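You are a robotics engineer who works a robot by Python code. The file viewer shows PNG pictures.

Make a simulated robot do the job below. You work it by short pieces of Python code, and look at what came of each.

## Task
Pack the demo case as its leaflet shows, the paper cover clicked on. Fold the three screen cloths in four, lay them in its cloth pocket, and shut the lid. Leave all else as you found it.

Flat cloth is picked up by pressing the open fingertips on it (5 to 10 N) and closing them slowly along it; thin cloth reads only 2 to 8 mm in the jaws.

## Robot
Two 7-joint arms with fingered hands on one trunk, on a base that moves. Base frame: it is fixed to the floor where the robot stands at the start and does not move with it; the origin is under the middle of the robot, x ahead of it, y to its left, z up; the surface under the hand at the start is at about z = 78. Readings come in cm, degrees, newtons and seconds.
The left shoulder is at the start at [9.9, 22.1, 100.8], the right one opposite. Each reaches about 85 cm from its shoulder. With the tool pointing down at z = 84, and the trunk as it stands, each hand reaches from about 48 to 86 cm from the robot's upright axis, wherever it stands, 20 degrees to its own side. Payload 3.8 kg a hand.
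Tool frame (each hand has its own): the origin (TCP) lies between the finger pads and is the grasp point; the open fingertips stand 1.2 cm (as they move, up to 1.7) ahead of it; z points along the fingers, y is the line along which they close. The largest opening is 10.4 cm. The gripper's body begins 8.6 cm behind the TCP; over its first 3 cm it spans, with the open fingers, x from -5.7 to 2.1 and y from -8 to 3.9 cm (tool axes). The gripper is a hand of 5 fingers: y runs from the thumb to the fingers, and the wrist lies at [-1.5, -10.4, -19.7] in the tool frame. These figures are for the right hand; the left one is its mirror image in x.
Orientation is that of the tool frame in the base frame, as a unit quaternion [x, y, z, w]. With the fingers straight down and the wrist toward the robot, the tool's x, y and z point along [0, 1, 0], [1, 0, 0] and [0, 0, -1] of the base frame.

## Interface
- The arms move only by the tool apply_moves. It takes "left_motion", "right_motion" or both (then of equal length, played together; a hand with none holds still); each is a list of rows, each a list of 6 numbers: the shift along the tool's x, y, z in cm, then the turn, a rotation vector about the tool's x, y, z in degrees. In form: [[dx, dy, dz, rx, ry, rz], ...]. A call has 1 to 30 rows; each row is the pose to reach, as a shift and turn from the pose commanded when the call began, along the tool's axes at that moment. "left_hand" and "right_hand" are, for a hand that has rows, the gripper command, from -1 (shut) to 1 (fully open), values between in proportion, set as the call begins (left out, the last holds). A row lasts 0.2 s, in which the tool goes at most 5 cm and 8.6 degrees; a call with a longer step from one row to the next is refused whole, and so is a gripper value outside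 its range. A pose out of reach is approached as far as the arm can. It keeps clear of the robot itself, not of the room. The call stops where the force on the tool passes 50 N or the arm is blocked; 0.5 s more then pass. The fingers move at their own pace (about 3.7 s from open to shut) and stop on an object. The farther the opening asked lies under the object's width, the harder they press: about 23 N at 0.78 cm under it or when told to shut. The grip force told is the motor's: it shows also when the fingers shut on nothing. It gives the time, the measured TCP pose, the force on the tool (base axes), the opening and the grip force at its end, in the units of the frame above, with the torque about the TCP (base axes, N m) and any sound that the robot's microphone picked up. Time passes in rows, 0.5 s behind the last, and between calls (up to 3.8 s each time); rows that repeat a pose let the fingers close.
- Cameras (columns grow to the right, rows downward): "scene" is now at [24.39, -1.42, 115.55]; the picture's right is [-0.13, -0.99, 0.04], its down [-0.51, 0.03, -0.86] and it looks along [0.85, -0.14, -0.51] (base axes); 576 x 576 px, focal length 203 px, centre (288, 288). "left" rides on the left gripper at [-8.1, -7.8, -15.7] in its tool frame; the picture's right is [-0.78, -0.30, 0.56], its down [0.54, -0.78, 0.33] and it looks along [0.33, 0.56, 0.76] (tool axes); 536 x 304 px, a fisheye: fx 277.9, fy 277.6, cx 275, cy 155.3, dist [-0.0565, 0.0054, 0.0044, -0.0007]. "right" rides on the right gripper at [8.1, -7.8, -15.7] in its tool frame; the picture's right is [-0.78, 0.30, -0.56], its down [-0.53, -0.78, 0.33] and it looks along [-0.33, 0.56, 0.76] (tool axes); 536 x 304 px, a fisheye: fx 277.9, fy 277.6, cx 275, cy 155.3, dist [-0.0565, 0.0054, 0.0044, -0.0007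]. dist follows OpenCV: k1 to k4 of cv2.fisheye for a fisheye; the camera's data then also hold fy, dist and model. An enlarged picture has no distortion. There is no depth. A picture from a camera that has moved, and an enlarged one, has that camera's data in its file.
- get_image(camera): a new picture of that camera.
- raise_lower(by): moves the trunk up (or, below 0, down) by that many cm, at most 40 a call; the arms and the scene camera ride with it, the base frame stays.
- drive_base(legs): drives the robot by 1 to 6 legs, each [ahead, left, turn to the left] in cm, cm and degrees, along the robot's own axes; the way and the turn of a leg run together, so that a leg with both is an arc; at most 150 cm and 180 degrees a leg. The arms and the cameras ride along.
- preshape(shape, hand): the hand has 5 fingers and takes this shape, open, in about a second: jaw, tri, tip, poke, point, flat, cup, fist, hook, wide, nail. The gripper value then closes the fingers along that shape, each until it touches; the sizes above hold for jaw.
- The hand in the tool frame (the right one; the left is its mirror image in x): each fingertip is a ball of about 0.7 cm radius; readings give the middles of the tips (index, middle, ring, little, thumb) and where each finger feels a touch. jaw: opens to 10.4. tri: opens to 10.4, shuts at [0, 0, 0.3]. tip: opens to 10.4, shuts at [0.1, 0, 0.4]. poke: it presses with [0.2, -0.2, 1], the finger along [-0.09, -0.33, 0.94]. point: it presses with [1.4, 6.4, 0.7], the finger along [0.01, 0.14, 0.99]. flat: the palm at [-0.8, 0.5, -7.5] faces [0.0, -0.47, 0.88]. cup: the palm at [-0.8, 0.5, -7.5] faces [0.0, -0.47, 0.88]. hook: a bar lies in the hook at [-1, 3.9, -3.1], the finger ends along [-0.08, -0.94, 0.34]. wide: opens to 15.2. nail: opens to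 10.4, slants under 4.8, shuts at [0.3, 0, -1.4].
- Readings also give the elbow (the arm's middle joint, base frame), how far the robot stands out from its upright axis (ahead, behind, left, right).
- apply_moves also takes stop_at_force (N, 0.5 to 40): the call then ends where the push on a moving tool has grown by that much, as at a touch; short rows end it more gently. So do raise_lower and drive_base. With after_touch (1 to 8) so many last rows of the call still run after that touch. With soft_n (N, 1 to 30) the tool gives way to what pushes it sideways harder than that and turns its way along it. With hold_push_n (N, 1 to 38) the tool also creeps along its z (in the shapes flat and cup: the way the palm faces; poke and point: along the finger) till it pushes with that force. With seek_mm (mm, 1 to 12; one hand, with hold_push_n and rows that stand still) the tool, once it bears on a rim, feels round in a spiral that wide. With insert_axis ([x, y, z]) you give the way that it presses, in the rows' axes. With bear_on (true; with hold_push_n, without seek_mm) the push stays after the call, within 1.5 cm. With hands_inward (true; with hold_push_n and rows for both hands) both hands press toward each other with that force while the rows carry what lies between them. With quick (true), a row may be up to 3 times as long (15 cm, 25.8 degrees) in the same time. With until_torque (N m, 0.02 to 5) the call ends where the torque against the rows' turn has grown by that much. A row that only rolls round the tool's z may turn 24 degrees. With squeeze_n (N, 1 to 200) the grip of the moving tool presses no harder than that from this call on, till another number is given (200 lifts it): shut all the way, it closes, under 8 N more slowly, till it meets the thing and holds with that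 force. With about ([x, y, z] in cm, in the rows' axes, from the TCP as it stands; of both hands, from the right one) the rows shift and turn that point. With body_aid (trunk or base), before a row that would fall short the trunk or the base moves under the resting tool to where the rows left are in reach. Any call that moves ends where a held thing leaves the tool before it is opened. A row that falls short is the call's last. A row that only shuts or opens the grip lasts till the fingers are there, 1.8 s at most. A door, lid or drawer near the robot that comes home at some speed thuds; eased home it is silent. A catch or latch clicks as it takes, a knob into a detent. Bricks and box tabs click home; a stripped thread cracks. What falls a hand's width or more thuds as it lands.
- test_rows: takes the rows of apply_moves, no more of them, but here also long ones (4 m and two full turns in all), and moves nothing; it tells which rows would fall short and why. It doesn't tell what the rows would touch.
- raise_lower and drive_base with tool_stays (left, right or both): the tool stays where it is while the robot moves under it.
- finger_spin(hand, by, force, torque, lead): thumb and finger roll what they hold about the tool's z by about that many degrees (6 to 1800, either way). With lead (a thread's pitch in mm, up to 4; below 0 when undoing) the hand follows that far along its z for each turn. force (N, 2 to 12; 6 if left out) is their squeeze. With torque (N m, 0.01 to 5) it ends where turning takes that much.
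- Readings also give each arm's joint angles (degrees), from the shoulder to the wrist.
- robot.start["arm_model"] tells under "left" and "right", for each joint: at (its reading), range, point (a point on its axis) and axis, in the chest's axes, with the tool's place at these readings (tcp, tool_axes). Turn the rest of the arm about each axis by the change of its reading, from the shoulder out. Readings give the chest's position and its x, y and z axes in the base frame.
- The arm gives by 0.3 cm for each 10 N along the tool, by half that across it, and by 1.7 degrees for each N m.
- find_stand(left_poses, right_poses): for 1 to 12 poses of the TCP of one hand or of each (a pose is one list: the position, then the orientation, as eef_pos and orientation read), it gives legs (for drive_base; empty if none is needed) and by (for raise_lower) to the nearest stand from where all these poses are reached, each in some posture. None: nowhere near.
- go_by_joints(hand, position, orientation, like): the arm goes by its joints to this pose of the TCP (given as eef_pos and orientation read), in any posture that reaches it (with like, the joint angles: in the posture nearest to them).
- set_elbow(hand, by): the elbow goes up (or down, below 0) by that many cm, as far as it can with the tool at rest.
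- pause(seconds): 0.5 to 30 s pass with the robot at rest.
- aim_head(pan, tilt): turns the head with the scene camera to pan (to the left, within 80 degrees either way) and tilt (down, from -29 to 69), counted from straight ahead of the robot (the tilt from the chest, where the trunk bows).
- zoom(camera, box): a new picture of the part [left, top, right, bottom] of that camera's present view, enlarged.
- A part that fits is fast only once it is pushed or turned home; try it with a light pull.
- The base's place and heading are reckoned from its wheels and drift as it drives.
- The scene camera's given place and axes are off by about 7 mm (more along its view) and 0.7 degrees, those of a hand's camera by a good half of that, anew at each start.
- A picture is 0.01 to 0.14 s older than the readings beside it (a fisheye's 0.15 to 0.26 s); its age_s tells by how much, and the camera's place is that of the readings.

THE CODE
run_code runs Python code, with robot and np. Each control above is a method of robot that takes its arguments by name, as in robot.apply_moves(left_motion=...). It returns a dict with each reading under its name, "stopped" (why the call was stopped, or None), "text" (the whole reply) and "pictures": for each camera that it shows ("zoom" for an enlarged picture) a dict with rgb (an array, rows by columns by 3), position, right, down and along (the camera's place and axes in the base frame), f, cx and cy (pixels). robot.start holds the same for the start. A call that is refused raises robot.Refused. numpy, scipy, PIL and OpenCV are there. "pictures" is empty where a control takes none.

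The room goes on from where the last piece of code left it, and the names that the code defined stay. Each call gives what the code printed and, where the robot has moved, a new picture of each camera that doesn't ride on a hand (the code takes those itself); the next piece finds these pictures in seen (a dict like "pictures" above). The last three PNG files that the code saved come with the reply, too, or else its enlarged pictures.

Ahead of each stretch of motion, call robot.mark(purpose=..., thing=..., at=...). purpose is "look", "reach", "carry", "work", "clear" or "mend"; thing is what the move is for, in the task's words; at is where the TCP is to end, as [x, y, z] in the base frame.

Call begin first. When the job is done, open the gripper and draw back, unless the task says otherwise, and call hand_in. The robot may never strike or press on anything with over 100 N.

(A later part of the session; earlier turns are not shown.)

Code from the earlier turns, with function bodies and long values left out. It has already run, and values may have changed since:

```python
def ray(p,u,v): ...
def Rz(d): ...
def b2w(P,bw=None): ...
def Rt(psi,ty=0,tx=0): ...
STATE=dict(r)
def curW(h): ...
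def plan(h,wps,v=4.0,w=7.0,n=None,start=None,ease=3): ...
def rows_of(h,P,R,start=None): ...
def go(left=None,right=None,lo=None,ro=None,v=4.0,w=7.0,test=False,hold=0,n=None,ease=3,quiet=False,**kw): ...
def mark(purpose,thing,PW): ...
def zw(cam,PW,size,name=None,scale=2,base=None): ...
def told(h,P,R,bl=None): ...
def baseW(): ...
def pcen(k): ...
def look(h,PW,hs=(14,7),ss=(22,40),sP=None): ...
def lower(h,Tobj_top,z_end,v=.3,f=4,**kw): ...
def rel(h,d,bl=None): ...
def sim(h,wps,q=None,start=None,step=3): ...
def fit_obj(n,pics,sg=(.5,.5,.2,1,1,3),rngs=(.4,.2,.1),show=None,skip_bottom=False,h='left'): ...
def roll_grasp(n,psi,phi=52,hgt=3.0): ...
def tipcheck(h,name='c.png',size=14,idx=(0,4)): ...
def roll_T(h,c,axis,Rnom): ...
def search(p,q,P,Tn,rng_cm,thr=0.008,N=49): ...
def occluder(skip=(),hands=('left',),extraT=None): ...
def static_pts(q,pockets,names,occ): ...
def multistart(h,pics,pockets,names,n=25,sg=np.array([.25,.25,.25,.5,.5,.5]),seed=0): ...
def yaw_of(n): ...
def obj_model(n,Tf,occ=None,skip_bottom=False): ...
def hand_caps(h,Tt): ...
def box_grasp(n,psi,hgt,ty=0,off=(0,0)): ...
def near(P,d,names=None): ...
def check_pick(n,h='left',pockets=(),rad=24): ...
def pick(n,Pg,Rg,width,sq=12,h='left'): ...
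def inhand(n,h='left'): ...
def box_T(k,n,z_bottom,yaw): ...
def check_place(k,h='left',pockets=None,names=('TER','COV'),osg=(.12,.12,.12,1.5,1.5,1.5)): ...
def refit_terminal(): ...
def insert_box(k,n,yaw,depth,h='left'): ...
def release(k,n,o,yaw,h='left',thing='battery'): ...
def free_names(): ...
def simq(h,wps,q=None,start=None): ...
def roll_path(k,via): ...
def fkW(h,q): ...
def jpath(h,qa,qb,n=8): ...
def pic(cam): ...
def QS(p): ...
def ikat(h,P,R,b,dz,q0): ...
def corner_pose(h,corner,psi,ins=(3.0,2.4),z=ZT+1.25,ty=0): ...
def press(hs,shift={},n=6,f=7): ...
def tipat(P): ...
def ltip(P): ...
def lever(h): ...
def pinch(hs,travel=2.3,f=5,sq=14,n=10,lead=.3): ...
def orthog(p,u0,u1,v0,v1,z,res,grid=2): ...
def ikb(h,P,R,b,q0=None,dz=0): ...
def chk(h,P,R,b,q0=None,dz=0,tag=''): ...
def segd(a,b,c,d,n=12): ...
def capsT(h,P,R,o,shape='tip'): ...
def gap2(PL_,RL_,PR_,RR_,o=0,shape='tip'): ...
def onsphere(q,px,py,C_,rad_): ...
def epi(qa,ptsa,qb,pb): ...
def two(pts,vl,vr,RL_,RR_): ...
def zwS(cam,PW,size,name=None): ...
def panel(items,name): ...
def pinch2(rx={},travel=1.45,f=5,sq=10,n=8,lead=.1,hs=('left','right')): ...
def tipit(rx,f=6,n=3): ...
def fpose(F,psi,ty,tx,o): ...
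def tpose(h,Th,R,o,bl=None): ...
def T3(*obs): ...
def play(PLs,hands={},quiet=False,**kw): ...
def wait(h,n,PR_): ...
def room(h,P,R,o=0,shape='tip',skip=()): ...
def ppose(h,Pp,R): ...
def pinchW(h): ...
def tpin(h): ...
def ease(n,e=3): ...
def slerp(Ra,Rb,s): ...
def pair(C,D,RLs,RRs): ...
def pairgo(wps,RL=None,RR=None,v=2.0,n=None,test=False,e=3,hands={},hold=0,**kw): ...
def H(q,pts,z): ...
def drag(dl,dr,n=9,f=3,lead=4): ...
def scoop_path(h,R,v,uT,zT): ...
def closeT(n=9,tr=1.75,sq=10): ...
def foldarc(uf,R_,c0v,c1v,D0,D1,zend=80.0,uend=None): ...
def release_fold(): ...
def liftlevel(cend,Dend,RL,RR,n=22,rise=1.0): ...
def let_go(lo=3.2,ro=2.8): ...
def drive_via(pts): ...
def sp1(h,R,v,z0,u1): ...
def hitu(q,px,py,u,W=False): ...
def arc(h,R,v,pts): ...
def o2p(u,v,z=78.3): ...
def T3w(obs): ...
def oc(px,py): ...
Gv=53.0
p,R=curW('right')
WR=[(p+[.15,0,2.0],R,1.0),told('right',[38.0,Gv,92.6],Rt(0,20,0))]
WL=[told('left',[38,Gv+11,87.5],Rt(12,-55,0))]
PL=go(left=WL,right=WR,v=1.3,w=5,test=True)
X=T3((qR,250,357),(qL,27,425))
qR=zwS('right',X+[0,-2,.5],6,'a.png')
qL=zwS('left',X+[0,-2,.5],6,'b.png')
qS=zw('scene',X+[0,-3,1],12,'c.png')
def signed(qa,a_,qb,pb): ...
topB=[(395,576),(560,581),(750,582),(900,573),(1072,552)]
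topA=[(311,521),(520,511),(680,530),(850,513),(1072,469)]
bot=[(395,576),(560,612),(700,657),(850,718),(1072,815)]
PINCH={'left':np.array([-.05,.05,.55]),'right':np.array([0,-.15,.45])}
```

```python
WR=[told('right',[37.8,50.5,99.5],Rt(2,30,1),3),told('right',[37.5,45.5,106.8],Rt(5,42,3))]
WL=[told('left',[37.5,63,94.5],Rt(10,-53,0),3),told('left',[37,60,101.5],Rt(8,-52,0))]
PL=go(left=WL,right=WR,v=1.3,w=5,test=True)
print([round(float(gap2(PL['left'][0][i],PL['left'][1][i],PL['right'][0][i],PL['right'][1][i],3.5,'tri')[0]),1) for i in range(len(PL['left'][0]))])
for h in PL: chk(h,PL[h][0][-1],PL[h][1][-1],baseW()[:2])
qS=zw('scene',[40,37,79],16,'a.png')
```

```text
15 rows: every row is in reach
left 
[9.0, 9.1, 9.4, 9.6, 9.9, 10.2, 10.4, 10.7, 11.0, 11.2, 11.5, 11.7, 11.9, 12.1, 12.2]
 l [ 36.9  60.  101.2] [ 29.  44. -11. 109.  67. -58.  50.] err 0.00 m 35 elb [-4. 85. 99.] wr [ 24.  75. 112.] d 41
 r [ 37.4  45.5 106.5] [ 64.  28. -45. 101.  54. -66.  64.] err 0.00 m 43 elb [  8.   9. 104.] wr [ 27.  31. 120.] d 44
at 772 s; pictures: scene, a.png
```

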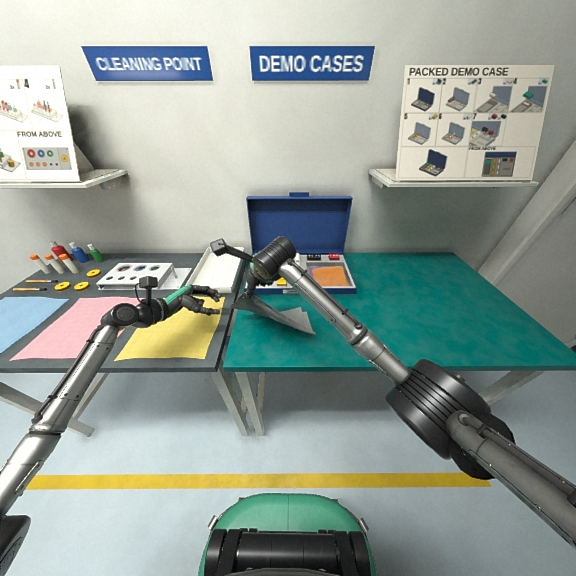

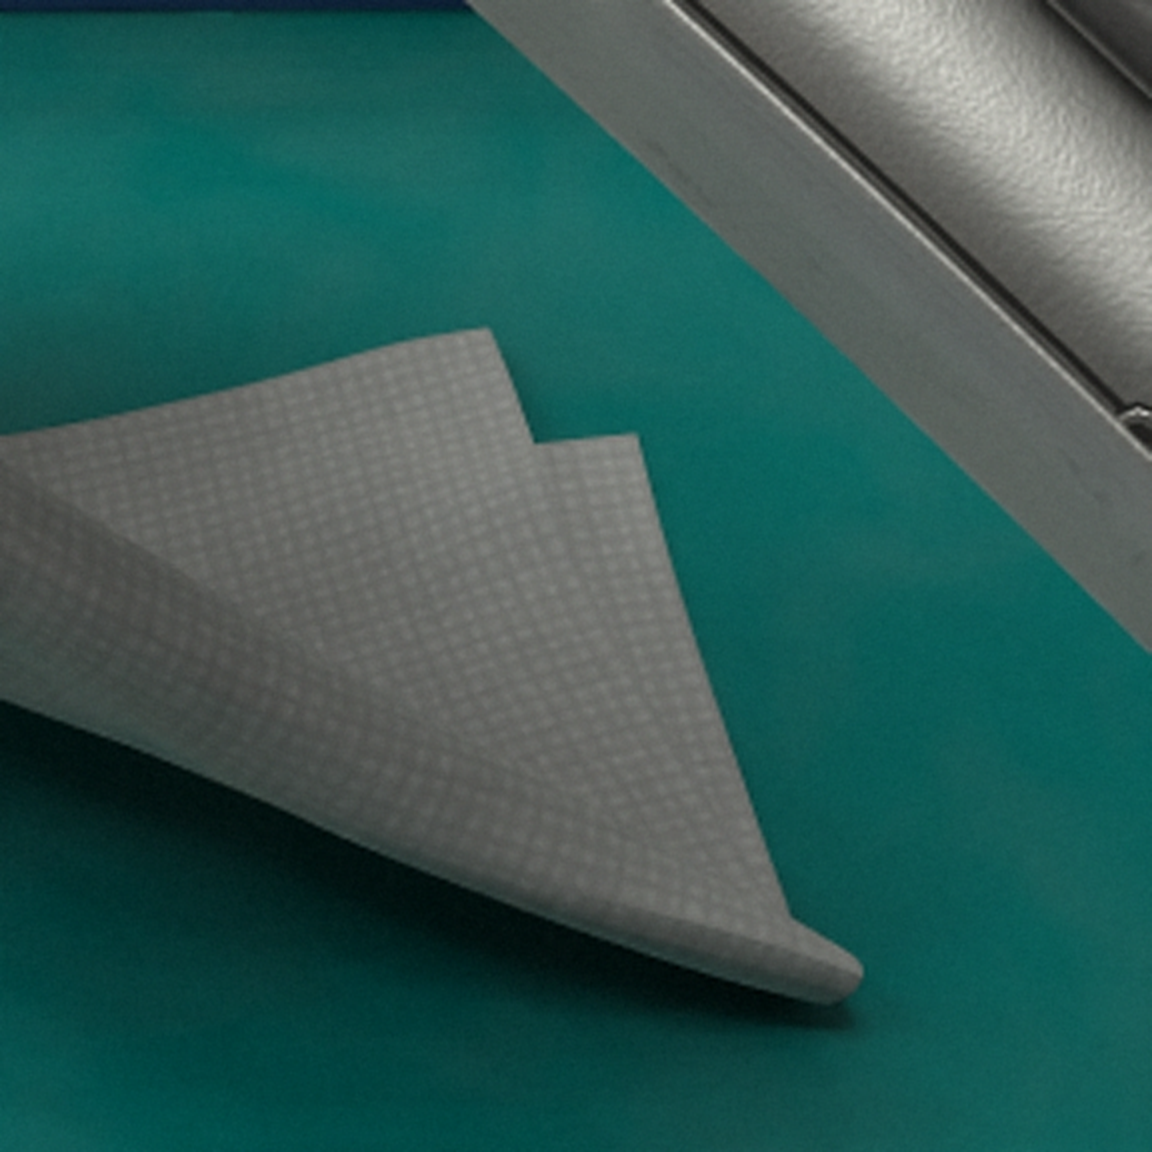

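```python
mark('carry','grey screen cloth',WR[-1][0])
r=go(left=WL,right=WR,v=1.3,w=5,hold=3)
qR=zwS('right',[38,48,98],14,'a.png');qL=zwS('left',[38,46,96],16,'b.png');qS=zw('scene',[38,45,93],30,'c.png')
```

```text
t 775.8 stopped: None [('left_mean force', [-0.51, -0.38, 0.42]), ('right_mean force', [-0.02, 0.2, -0.23])]
  left W [ 36.95  59.9  101.18] F [-0.5, -0.4, 0.4] T [0.06, 0.01, 0.09] open 4.02 grip 0.0 elbow [-3.53 81.51 95.83] q [27.8, 34.8, -4.1, 109.0, 61.6, -66.0, 46.3]
  right W [ 37.49  45.4  106.5 ] F [-0.2, 0.3, -0.3] T [0.02, -0.03, -0.02] open 0.0 grip 9.8 elbow [  7.28  12.28 101.19] q [56.8, 19.8, -34.4, 100.7, 47.9, -73.1, 57.8]
at 778 s; pictures: scene, a.png, b.png, c.png
```

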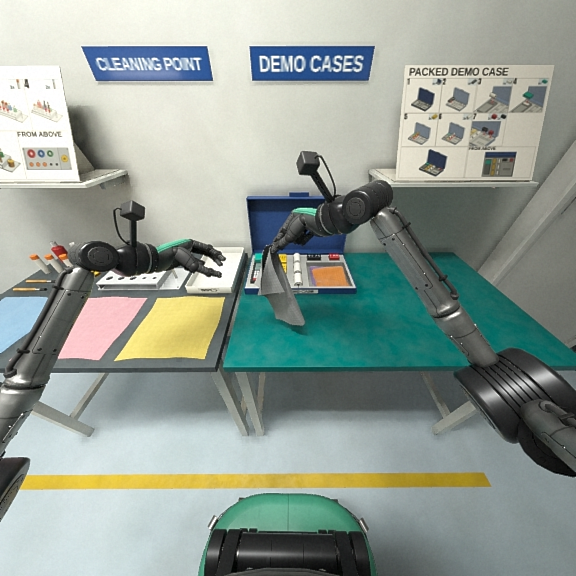

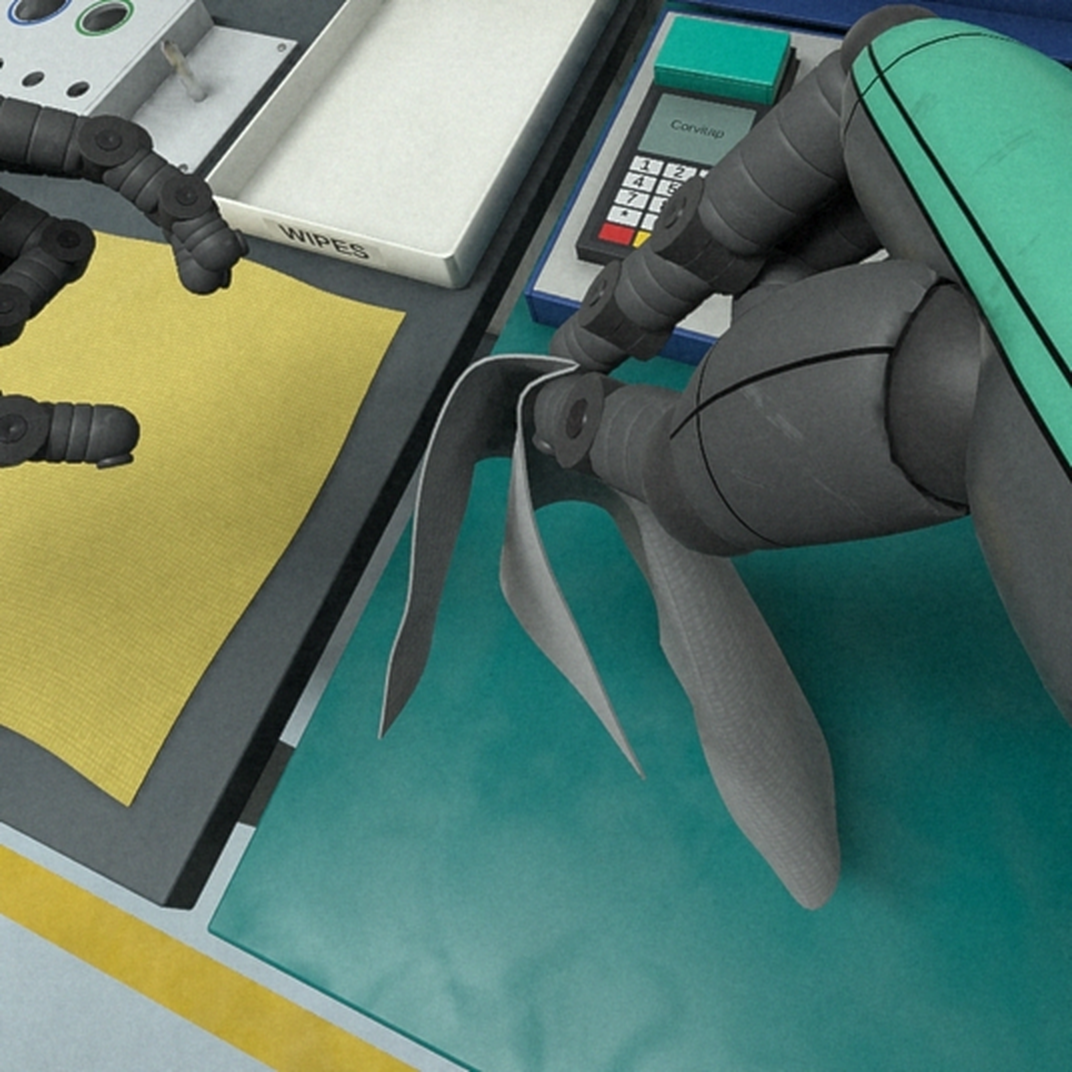

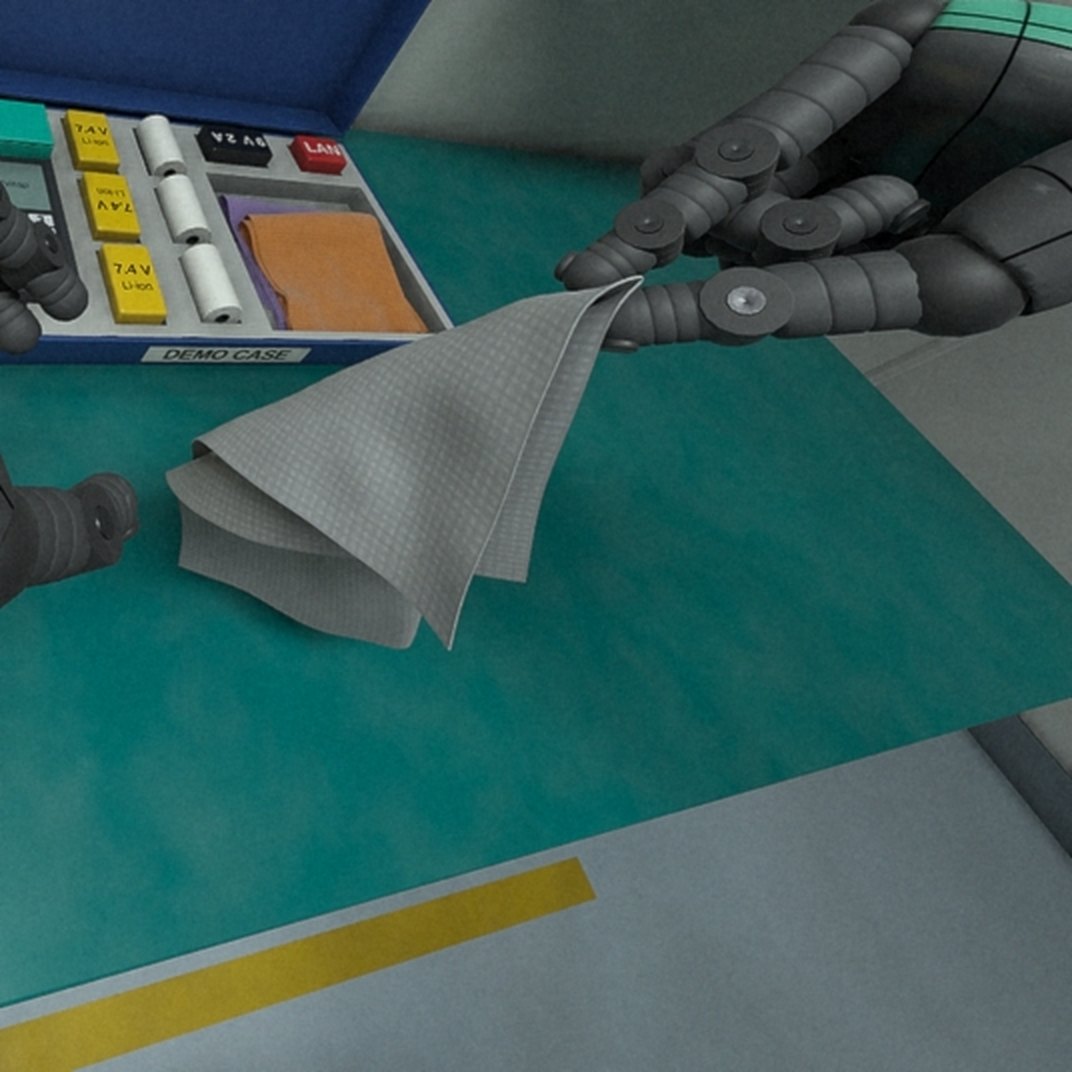

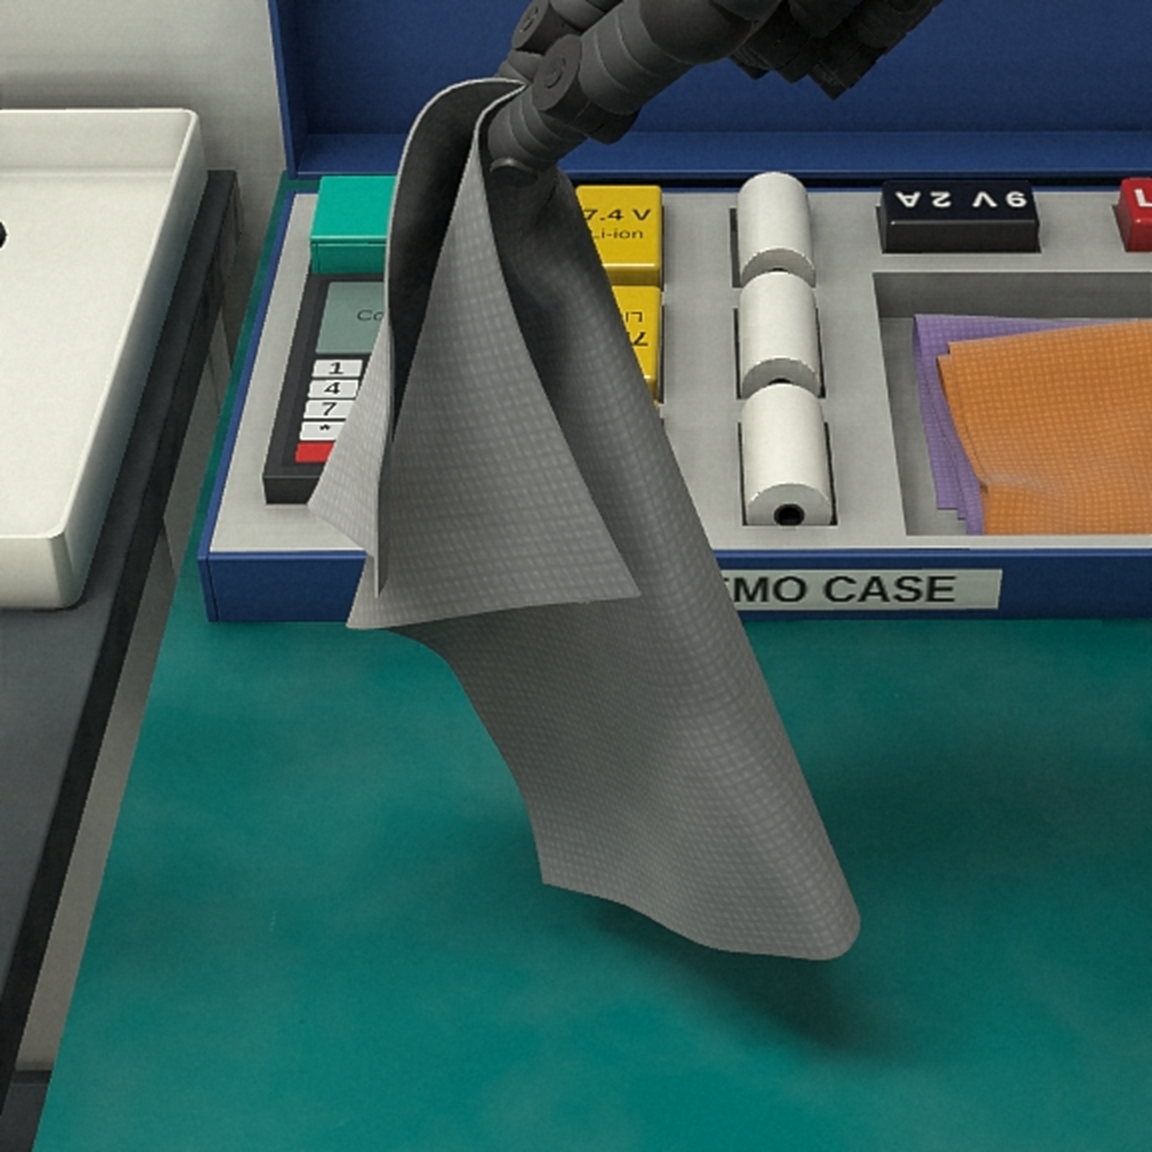

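```python
CA=T3((qR,380,738),(qL,450,650),(qS,379,597));CB=T3((qR,644,778),(qL,526,581),(qS,639,595))
T3((qR,380,738),(qL,450,650));T3((qR,644,778),(qL,526,581))
print(pinchW('right'))
M=(CA+CB)/2+[1.5,0,1.5]
qR=zwS('right',M,8,'a.png');qL=zwS('left',M,9,'b.png');qS=zw('scene',M,14,'c.png')
```

```text
[30.39 49.07 99.21] [0.27 0.17 0.18]
[31.99 43.41 97.73] [0.11 0.01 0.11]
[30.4  49.21 99.36] [0.19 0.19]
[31.99 43.51 97.82] [0.02 0.02]
[ 37.43  45.69 106.46]
at 778 s; pictures: a.png, b.png, c.png
```

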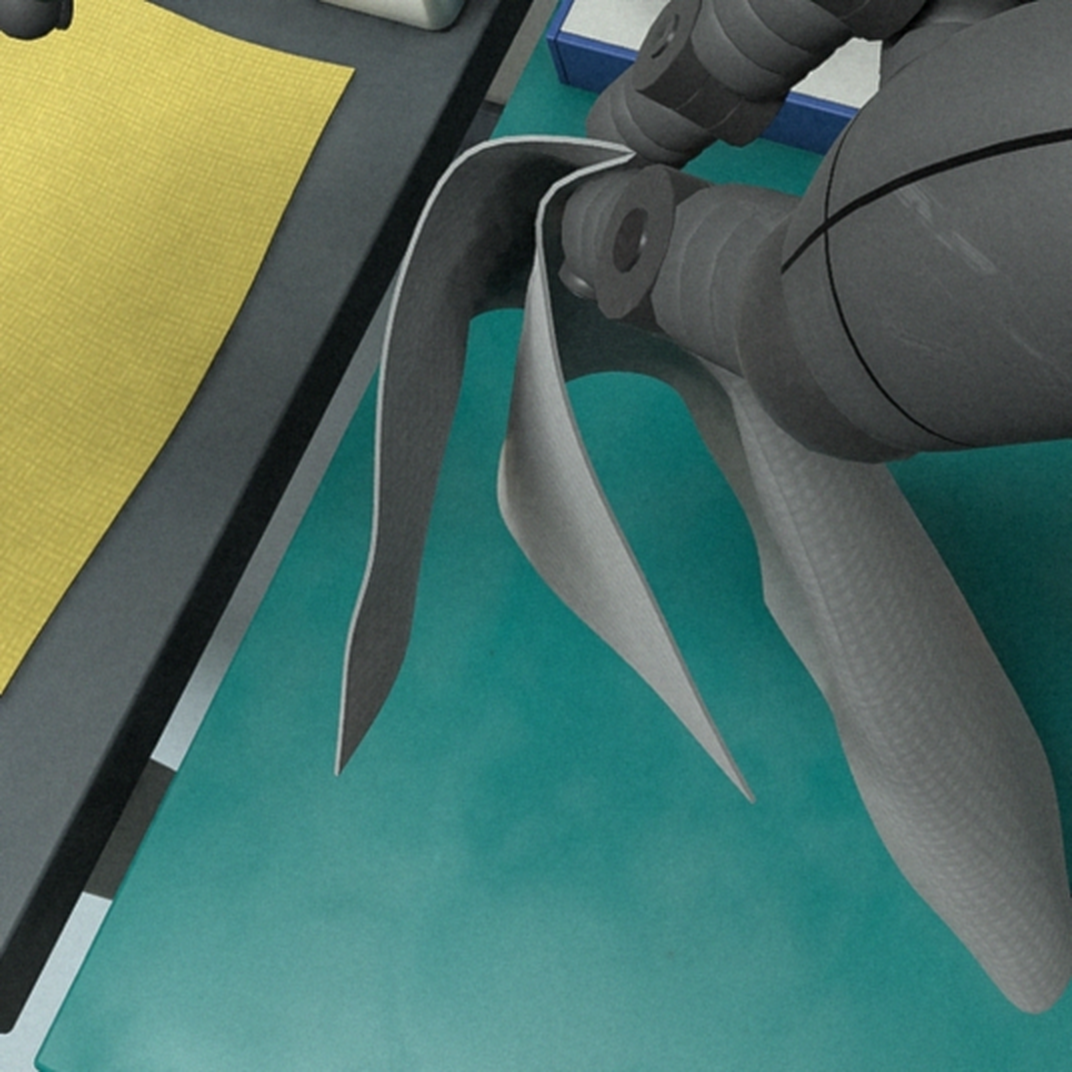

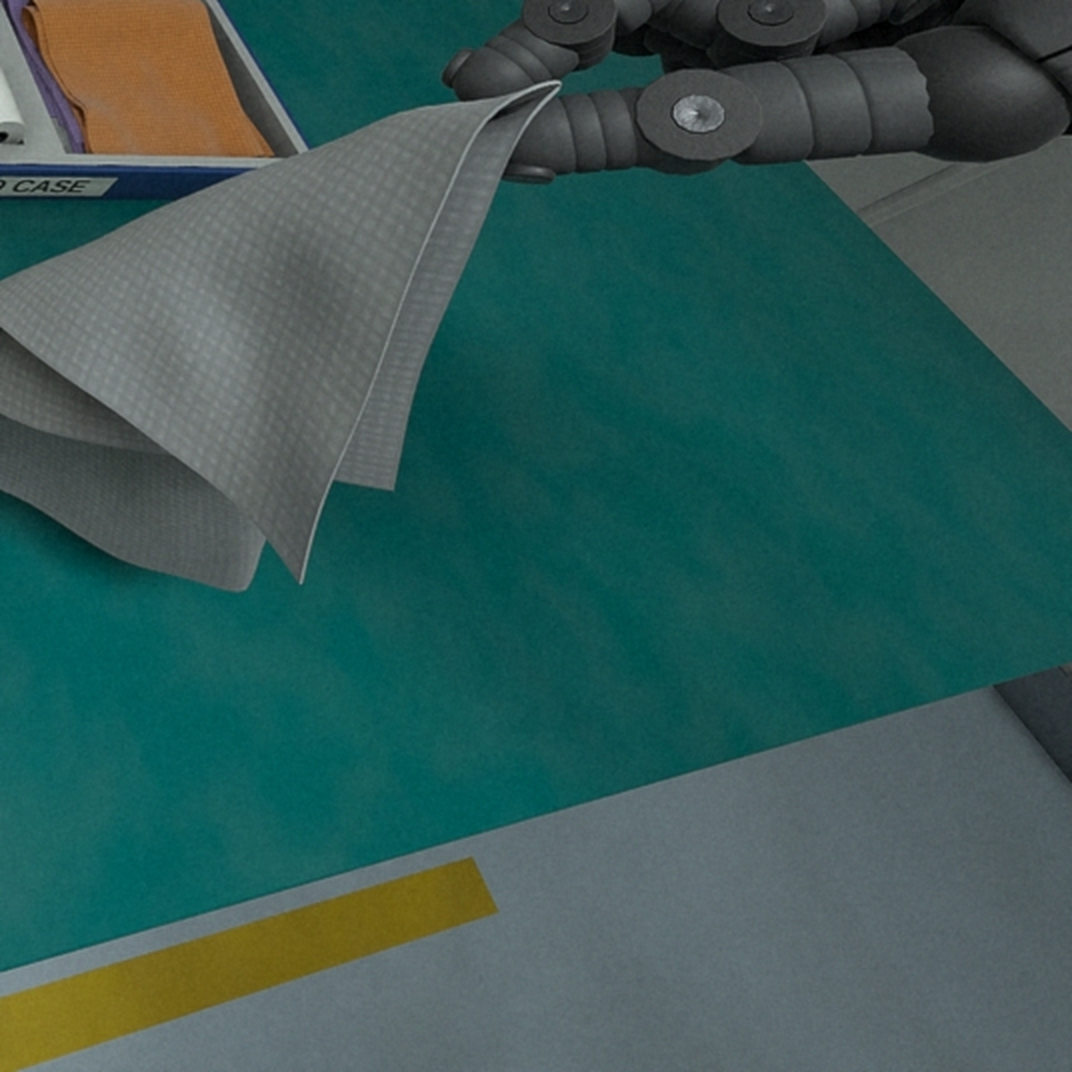

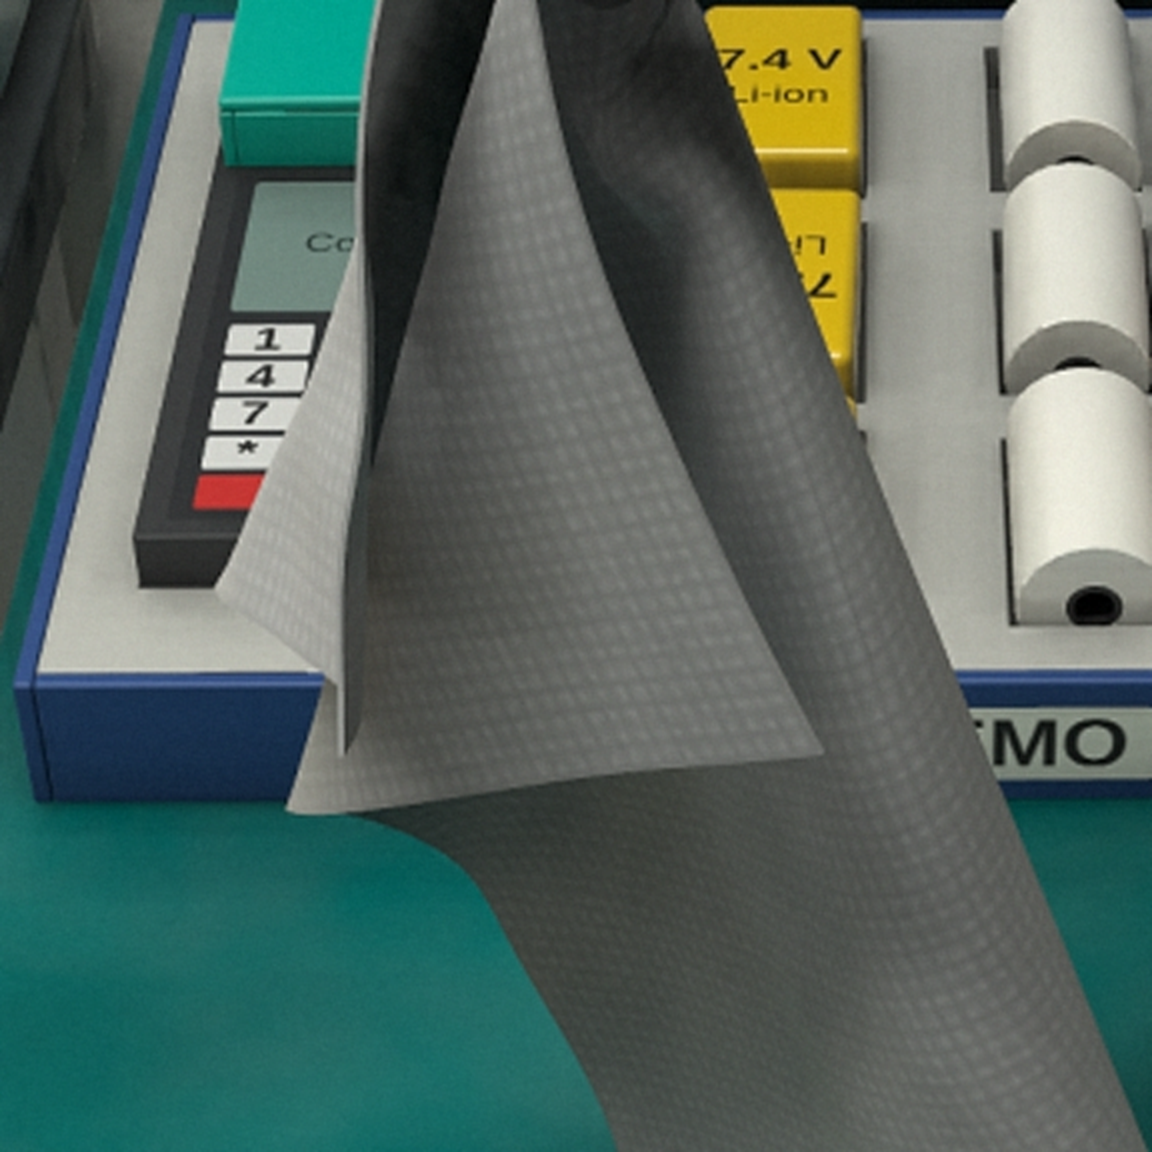

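```python
def edge3(qa,pa,qb,pb):
    epi.off=signed(qa,pa[0],qb,pb[0]);out=[]
    for p in pb:
        e=epi(qa,pa,qb,p);out.append(b2w(e[1]));print('   ',p,round(e[0],2),out[-1].round(2),e[2].round(0))
    return np.array(out)
print('A top');At=edge3(qL,[(303,583),(318,530),(335,475),(370,390),(415,270),(460,160)],qS,[(343,755),(342,620),(355,480),(368,380)])
print('A top R');At2=edge3(qL,[(303,583),(318,530),(335,475),(370,390),(415,270),(460,160)],qR,[(338,774),(345,660),(372,560),(380,400)])
print('A open');Ao=edge3(qL,[(303,583),(265,538),(220,487),(150,438),(0,328)],qR,[(338,774),(385,705),(408,650),(425,540),(468,370)])
print('B top');Bt=edge3(qR,[(753,801),(690,670),(620,530),(570,410),(540,260)],qS,[(822,752),(750,610),(660,400),(580,200)])
print('B top L');Bt2=edge3(qL,[(394,490),(410,410),(430,340),(470,260),(510,160)],qS,[(822,752),(750,610),(660,400),(580,200)])
print('B open');Bo=edge3(qR,[(753,801),(690,725),(630,660),(550,590),(505,520)],qS,[(822,752),(680,765),(560,780),(400,805),(290,812)])
```

```text
A top
    (343, 755) 0.0 [30.25 48.97 99.17] [303. 583.]
    (342, 620) 0.0 [ 31.22  48.95 100.44] [322. 516.]
    (355, 480) 0.04 [ 32.21  48.78 101.72] [347. 445.]
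    (368, 380) 0.02 [ 32.94  48.59 102.67] [370. 390.]
A top R
    (338, 774) 0.0 [30.37 48.89 98.98] [303. 583.]
    (345, 660) 0.02 [ 31.55  48.9  100.61] [327. 500.]
    (372, 560) 0.0 [ 32.61  48.64 101.95] [356. 424.]
    (380, 400) 0.04 [ 34.02  48.62 104.14] [399. 312.]
A open
    (338, 774) 0.0 [30.37 48.89 98.98] [303. 583.]
    (385, 705) 0.02 [31.42 48.84 98.41] [263. 535.]
    (408, 650) 0.01 [32.23 48.96 98.1 ] [234. 502.]
    (425, 540) 0.01 [33.89 49.7  97.31] [157. 443.]
    (468, 370) 0.07 [37.33 51.04 95.21] [ 22. 344.]
B top
    (822, 752) 0.0 [32.32 43.37 97.43] [753. 801.]
    (750, 610) 0.03 [33.11 44.25 99.1 ] [703. 696.]
    (660, 400) 0.02 [ 33.96  45.29 101.7 ] [634. 558.]
    (580, 200) 0.01 [ 34.8   46.16 104.04] [572. 416.]
B top L
    (822, 752) 0.0 [32.11 43.34 97.47] [394. 490.]
    (750, 610) 0.04 [32.81 44.21 99.17] [404. 442.]
    (660, 400) 0.03 [ 33.9   45.24 101.62] [425. 358.]
    (580, 200) 0.03 [ 34.64  46.12 103.98] [460. 280.]
B open
    (822, 752) 0.0 [32.32 43.37 97.43] [753. 801.]
    (680, 765) 0.03 [33.29 45.21 96.37] [666. 699.]
    (560, 780) 0.0 [33.98 46.82 95.5 ] [598. 632.]
    (400, 805) 0.02 [35.16 49.13 94.02] [518. 541.]
    (290, 812) 0.96 [35.66 50.27 93.24] [505. 520.]
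at 778 s; pictures: none, as the robot has not moved
```

```python
nz=lambda x:np.array(x,float)/np.linalg.norm(x)
G0=pinchW('right');R0=curW('right')[1]
a0=np.array([33.0,49.04,99.7]);b0=np.array([33.5,45.55,98.25])
def frame(y,z):
    y=nz(y);z=nz(np.array(z)-y*(y@z));return np.stack([np.cross(y,z),y,z],1)
for dpsi in(-45,-60,-75,-90):
  for ty in(42,28):
    for G in([41,45,107],):
      for desc in(.25,.5):
        Rd=Rz(dpsi);G=np.array(G,float)
        RL=Rd@frame([-.35,.9,.25],[.75,.46,-desc]);PLc=G+Rd@((a0+b0)/2-G0)-RL@[0,0,.5]
        RR=Rt(5+dpsi,ty,3);PRc=G-RR@PINCH['right']
        g=gap2(PLc,RL,PRc,RR,6,'tri')
        ql,el,Pl,ml=ikb('left',PLc,RL,baseW()[:2],None,0);qr,er,Pr,mr=ikb('right',PRc,RR,baseW()[:2],None,0)
        print(dpsi,ty,desc,'gap',np.round(g[0],1),g[1:],'L',ql.round(0),round(el,2),round(ml),Pl[5].round(0),'R',qr.round(0),round(er,2),round(mr),Pr[5].round(0))
```

```text
-45 42 0.25 gap 1.9 ((16, 0),) L [ 17.   3. -34. 111. -58. -62. 122.] 0.01 26 [ 17.  47. 102.] R [ 65.  13. -50. 101.  11. -94. 106.] 0.01 21 [ 23.  41. 121.]
-45 42 0.5 gap -2.3 ((16, 0),) L [ 24.   1. -36. 111. -50. -77. 109.] 0.01 24 [ 18.  45. 106.] R [ 65.  13. -50. 101.  11. -94. 106.] 0.01 21 [ 23.  41. 121.]
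-45 28 0.25 gap 4.7 ((16, 0),) L [ 17.   3. -34. 111. -58. -62. 122.] 0.01 26 [ 17.  47. 102.] R [ 92.  17. -75.  91.  39. -94. 114.] 0.01 21 [ 26.  44. 124.]
-45 28 0.5 gap 0.8 ((16, 0),) L [ 24.   1. -36. 111. -50. -77. 109.] 0.01 24 [ 18.  45. 106.] R [ 92.  17. -75.  91.  39. -94. 114.] 0.01 21 [ 26.  44. 124.]
-60 42 0.25 gap 1.9 ((16, 0),) L [ 14.   7. -24. 115. -36. -45. 108.] 0.01 29 [ 18.  53. 102.] R [  59.   -2.  -43.   95.  -13. -104.  105.] 0.0 11 [ 23.  46. 121.]
-60 42 0.5 gap -2.3 ((16, 0),) L [ 22.   9. -29. 116. -31. -64.  99.] 0.0 28 [ 18.  51. 106.] R [  59.   -2.  -43.   95.  -13. -104.  105.] 0.0 11 [ 23.  46. 121.]
-60 28 0.25 gap 4.7 ((16, 0),) L [ 14.   7. -24. 115. -36. -45. 108.] 0.01 29 [ 18.  53. 102.] R [  95.   10.  -77.   84.   38. -104.  126.] 0.0 11 [ 26.  48. 124.]
-60 28 0.5 gap 0.8 ((16, 0),) L [ 22.   9. -29. 116. -31. -64.  99.] 0.0 28 [ 18.  51. 106.] R [  95.   10.  -77.   84.   38. -104.  126.] 0.0 11 [ 26.  48. 124.]
-75 42 0.25 gap 1.9 ((16, 0),) L [ 16.  12. -18. 112.  -3. -33.  85.] 0.0 32 [ 21.  59. 102.] R [  58.  -14.  -40.   85.  -31. -110.  109.] 0.0 5 [ 24.  51. 121.]
-75 42 0.5 gap -2.3 ((16, 0),) L [ 23.  16. -23. 114.  -7. -52.  86.] 0.0 30 [ 21.  57. 106.] R [  58.  -14.  -40.   85.  -31. -110.  109.] 0.0 5 [ 24.  51. 121.]
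-75 28 0.25 gap 4.7 ((16, 0),) L [ 16.  12. -18. 112.  -3. -33.  85.] 0.0 32 [ 21.  59. 102.] R [  93.    1.  -75.   73.   33. -114.  133.] 0.2 1 [ 27.  52. 124.]
-75 28 0.5 gap 0.8 ((16, 0),) L [ 23.  16. -23. 114.  -7. -52.  86.] 0.0 30 [ 21.  57. 106.] R [  93.    1.  -75.   73.   33. -114.  133.] 0.2 1 [ 27.  52. 124.]
-90 42 0.25 gap 1.9 ((16, 0),) L [ 23.  21. -17. 104.  38. -28.  57.] 0.0 40 [ 25.  63. 102.] R [  62.  -22.  -37.   71.  -41. -114.  118.] 0.53 1 [ 26.  55. 120.]
-90 42 0.5 gap -2.3 ((16, 0),) L [ 28.  22. -21. 108.  23. -43.  66.] 0.0 36 [ 24.  62. 106.] R [  62.  -22.  -37.   71.  -41. -114.  118.] 0.53 1 [ 26.  55. 120.]
-90 28 0.25 gap 4.7 ((16, 0),) L [ 23.  21. -17. 104.  38. -28.  57.] 0.0 40 [ 25.  63. 102.] R [  96.   -8.  -77.   57.   35. -114.  142.] 2.87 1 [ 29.  55. 124.]
-90 28 0.5 gap 0.8 ((16, 0),) L [ 28.  22. -21. 108.  23. -43.  66.] 0.0 36 [ 24.  62. 106.] R [  96.   -8.  -77.   57.   35. -114.  142.] 2.87 1 [ 29.  55. 124.]
at 778 s; pictures: none, as the robot has not moved
```

```python
dpsi=-52;Rd=Rz(dpsi);G=np.array([41.5,45,107.0])
RLg=Rd@frame([-.35,.9,.25],[.78,.46,-.2]);Cg=G+Rd@((a0+b0)/2-G0)
RRg=Rt(5+dpsi,39,3)
WR=[told('right',G-RRg@PINCH['right'],RRg)]
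pre=Cg-8.5*RLg[:,2]
pl,Rl=curW('left')
Rmid=slerp(Rl,RLg,np.array([.55]))[0]
WL=[told('left',[29.5,58,102],Rmid,3),told('left',pre,RLg)]
N=20
PLl=plan('left',WL,1.5,6,N);PLr=plan('right',WR,1.5,6,13)
PLr=(np.vstack([PLr[0]]+[PLr[0][-1:]]*(N-len(PLr[0]))),np.concatenate([PLr[1]]+[PLr[1][-1:]]*(N-len(PLr[0]))))
print(len(PLl[0]),len(PLr[0]),pre.round(1),Cg.round(1))
print([float(gap2(PLl[0][i],PLl[1][i],PLr[0][i],PLr[1][i],7,'tri')[0]) for i in range(N)])
# distance of left hand to the predicted corners
out=[]
for i in range(N):
    k=min(1,ease(13)[min(i,12)]);Gi=G0+(G-G0)*k;Ri=Rz(dpsi*k)
    pts=np.array([Gi+Ri@(x-G0) for x in list(At)+list(Ao)+list(Bt)+list(Bo)])
    out.append(round(float(min(segd(a,b,x,x+1e-3)-r_ for a,b,r_ in capsT('left',PLl[0][i],PLl[1][i],7,'tri') for x in pts)),1))
print(out)
print(robot.test_rows(left_motion=rows_of('left',*PLl),right_motion=rows_of('right',*PLr))['text'].split('fingertips at')[0])
```

```text
20 20 [ 32.8  53.  101.6] [40.2 49.3 99.5]
[12.6, 12.3, 11.9, 11.6, 11.4, 11.4, 11.5, 11.2, 11.0, 10.8, 10.7, 10.6, 10.3, 10.0, 9.4, 8.7, 8.1, 7.6, 7.2, 7.1]
[9.0, 8.4, 7.6, 6.9, 6.6, 6.8, 7.3, 7.5, 7.4, 7.5, 7.8, 8.0, 8.1, 7.8, 7.4, 6.9, 6.4, 5.9, 5.6, 5.4]
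every row is in reach
left
at 778 s; pictures: scene
```

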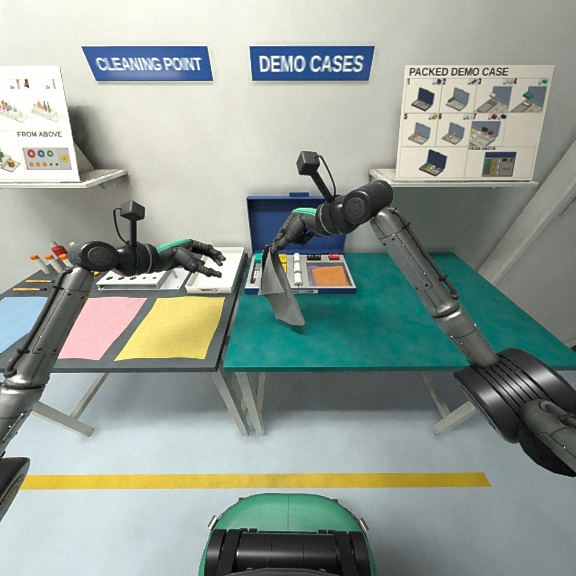

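```python
print(STATE['t'],curW('left')[0].round(2),curW('right')[0].round(2),PLl[0][0].round(2),PLr[0][0].round(2),pinchW('right').round(2))
qS=zw('scene',[38,45,93],30,'c.png')
```

```text
775.8 [ 36.95  59.9  101.18] [ 37.49  45.4  106.5 ] [ 36.7   59.83 101.2 ] [ 37.6   45.38 106.52] [ 37.43  45.69 106.46]
at 778 s; pictures: c.png
```

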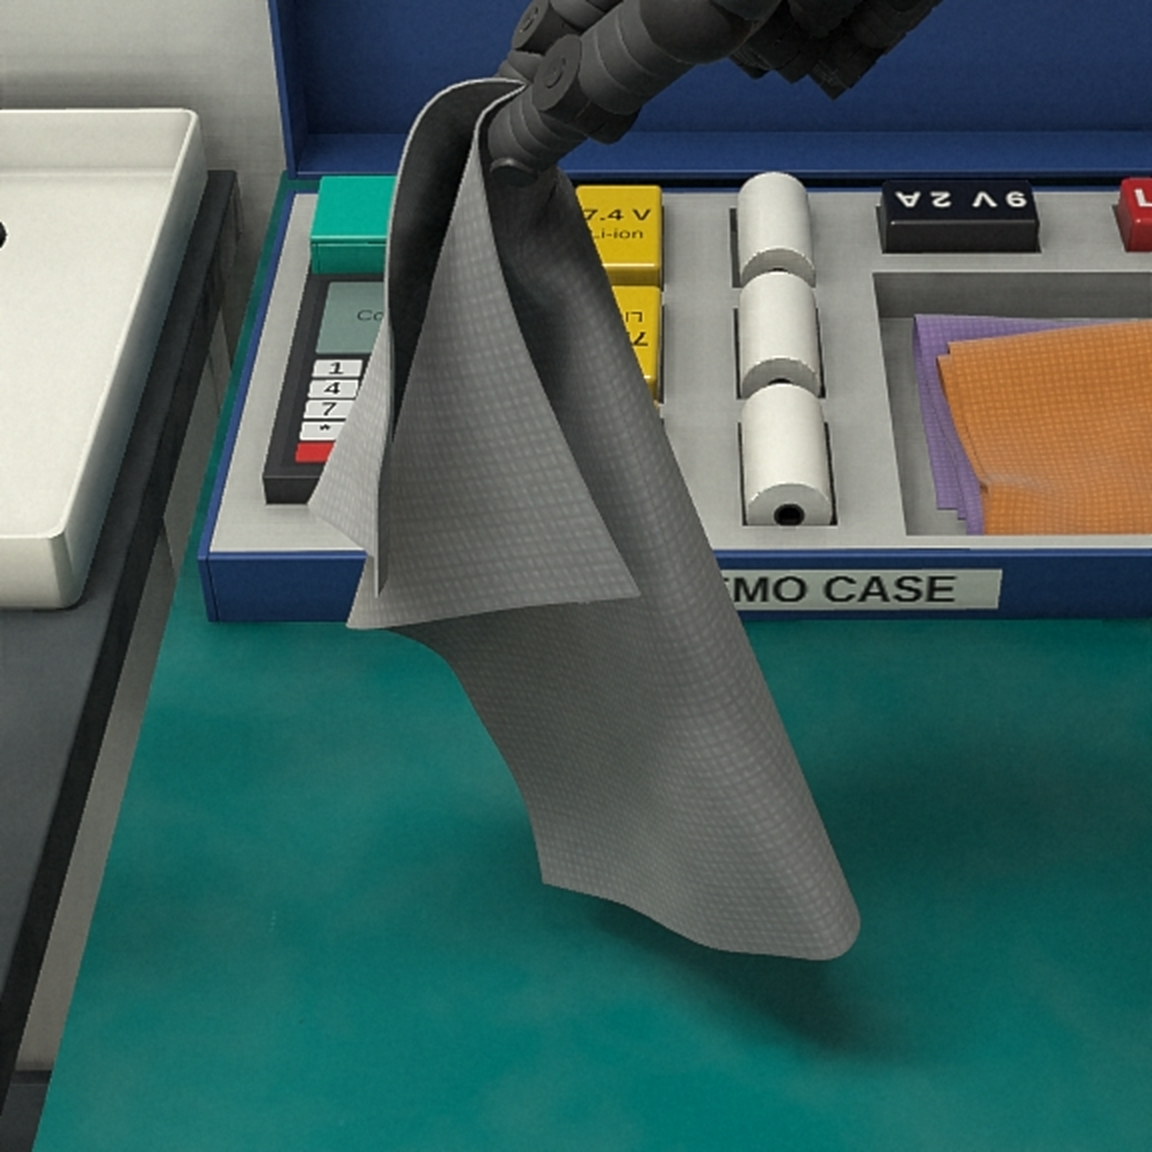

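```python
mark('reach','grey screen cloth',pre)
r=play({'left':PLl,'right':PLr},{'left':7.2})
M=Cg+[-1,0,0]
qR=zwS('right',M,9,'a.png');qL=zwS('left',M,11,'b.png');qS=zw('scene',M,16,'c.png')
print(pinchW('right'),pinchW('left'))
```

```text
t 782.0 stopped: None []
  left W [ 32.64  52.93 101.25] F [-1.0, -0.1, 0.4] T [-0.02, 0.06, -0.01] open 7.28 grip 0.0 elbow [-18.14  62.47  88.12] q [-4.7, -3.3, -21.0, 129.9, -48.7, -40.6, 103.4]
  right W [ 41.23  44.74 107.09] F [0.2, 0.1, -0.3] T [0.02, -0.03, 0.03] open 0.0 grip 9.9 elbow [ 10.79  18.26 105.  ] q [68.3, 9.2, -52.4, 96.4, 8.0, -99.9, 109.7]
[ 41.46  45.03 107.04] [ 33.24  52.77 101.47]
at 784 s; pictures: scene, a.png, b.png, c.png
```

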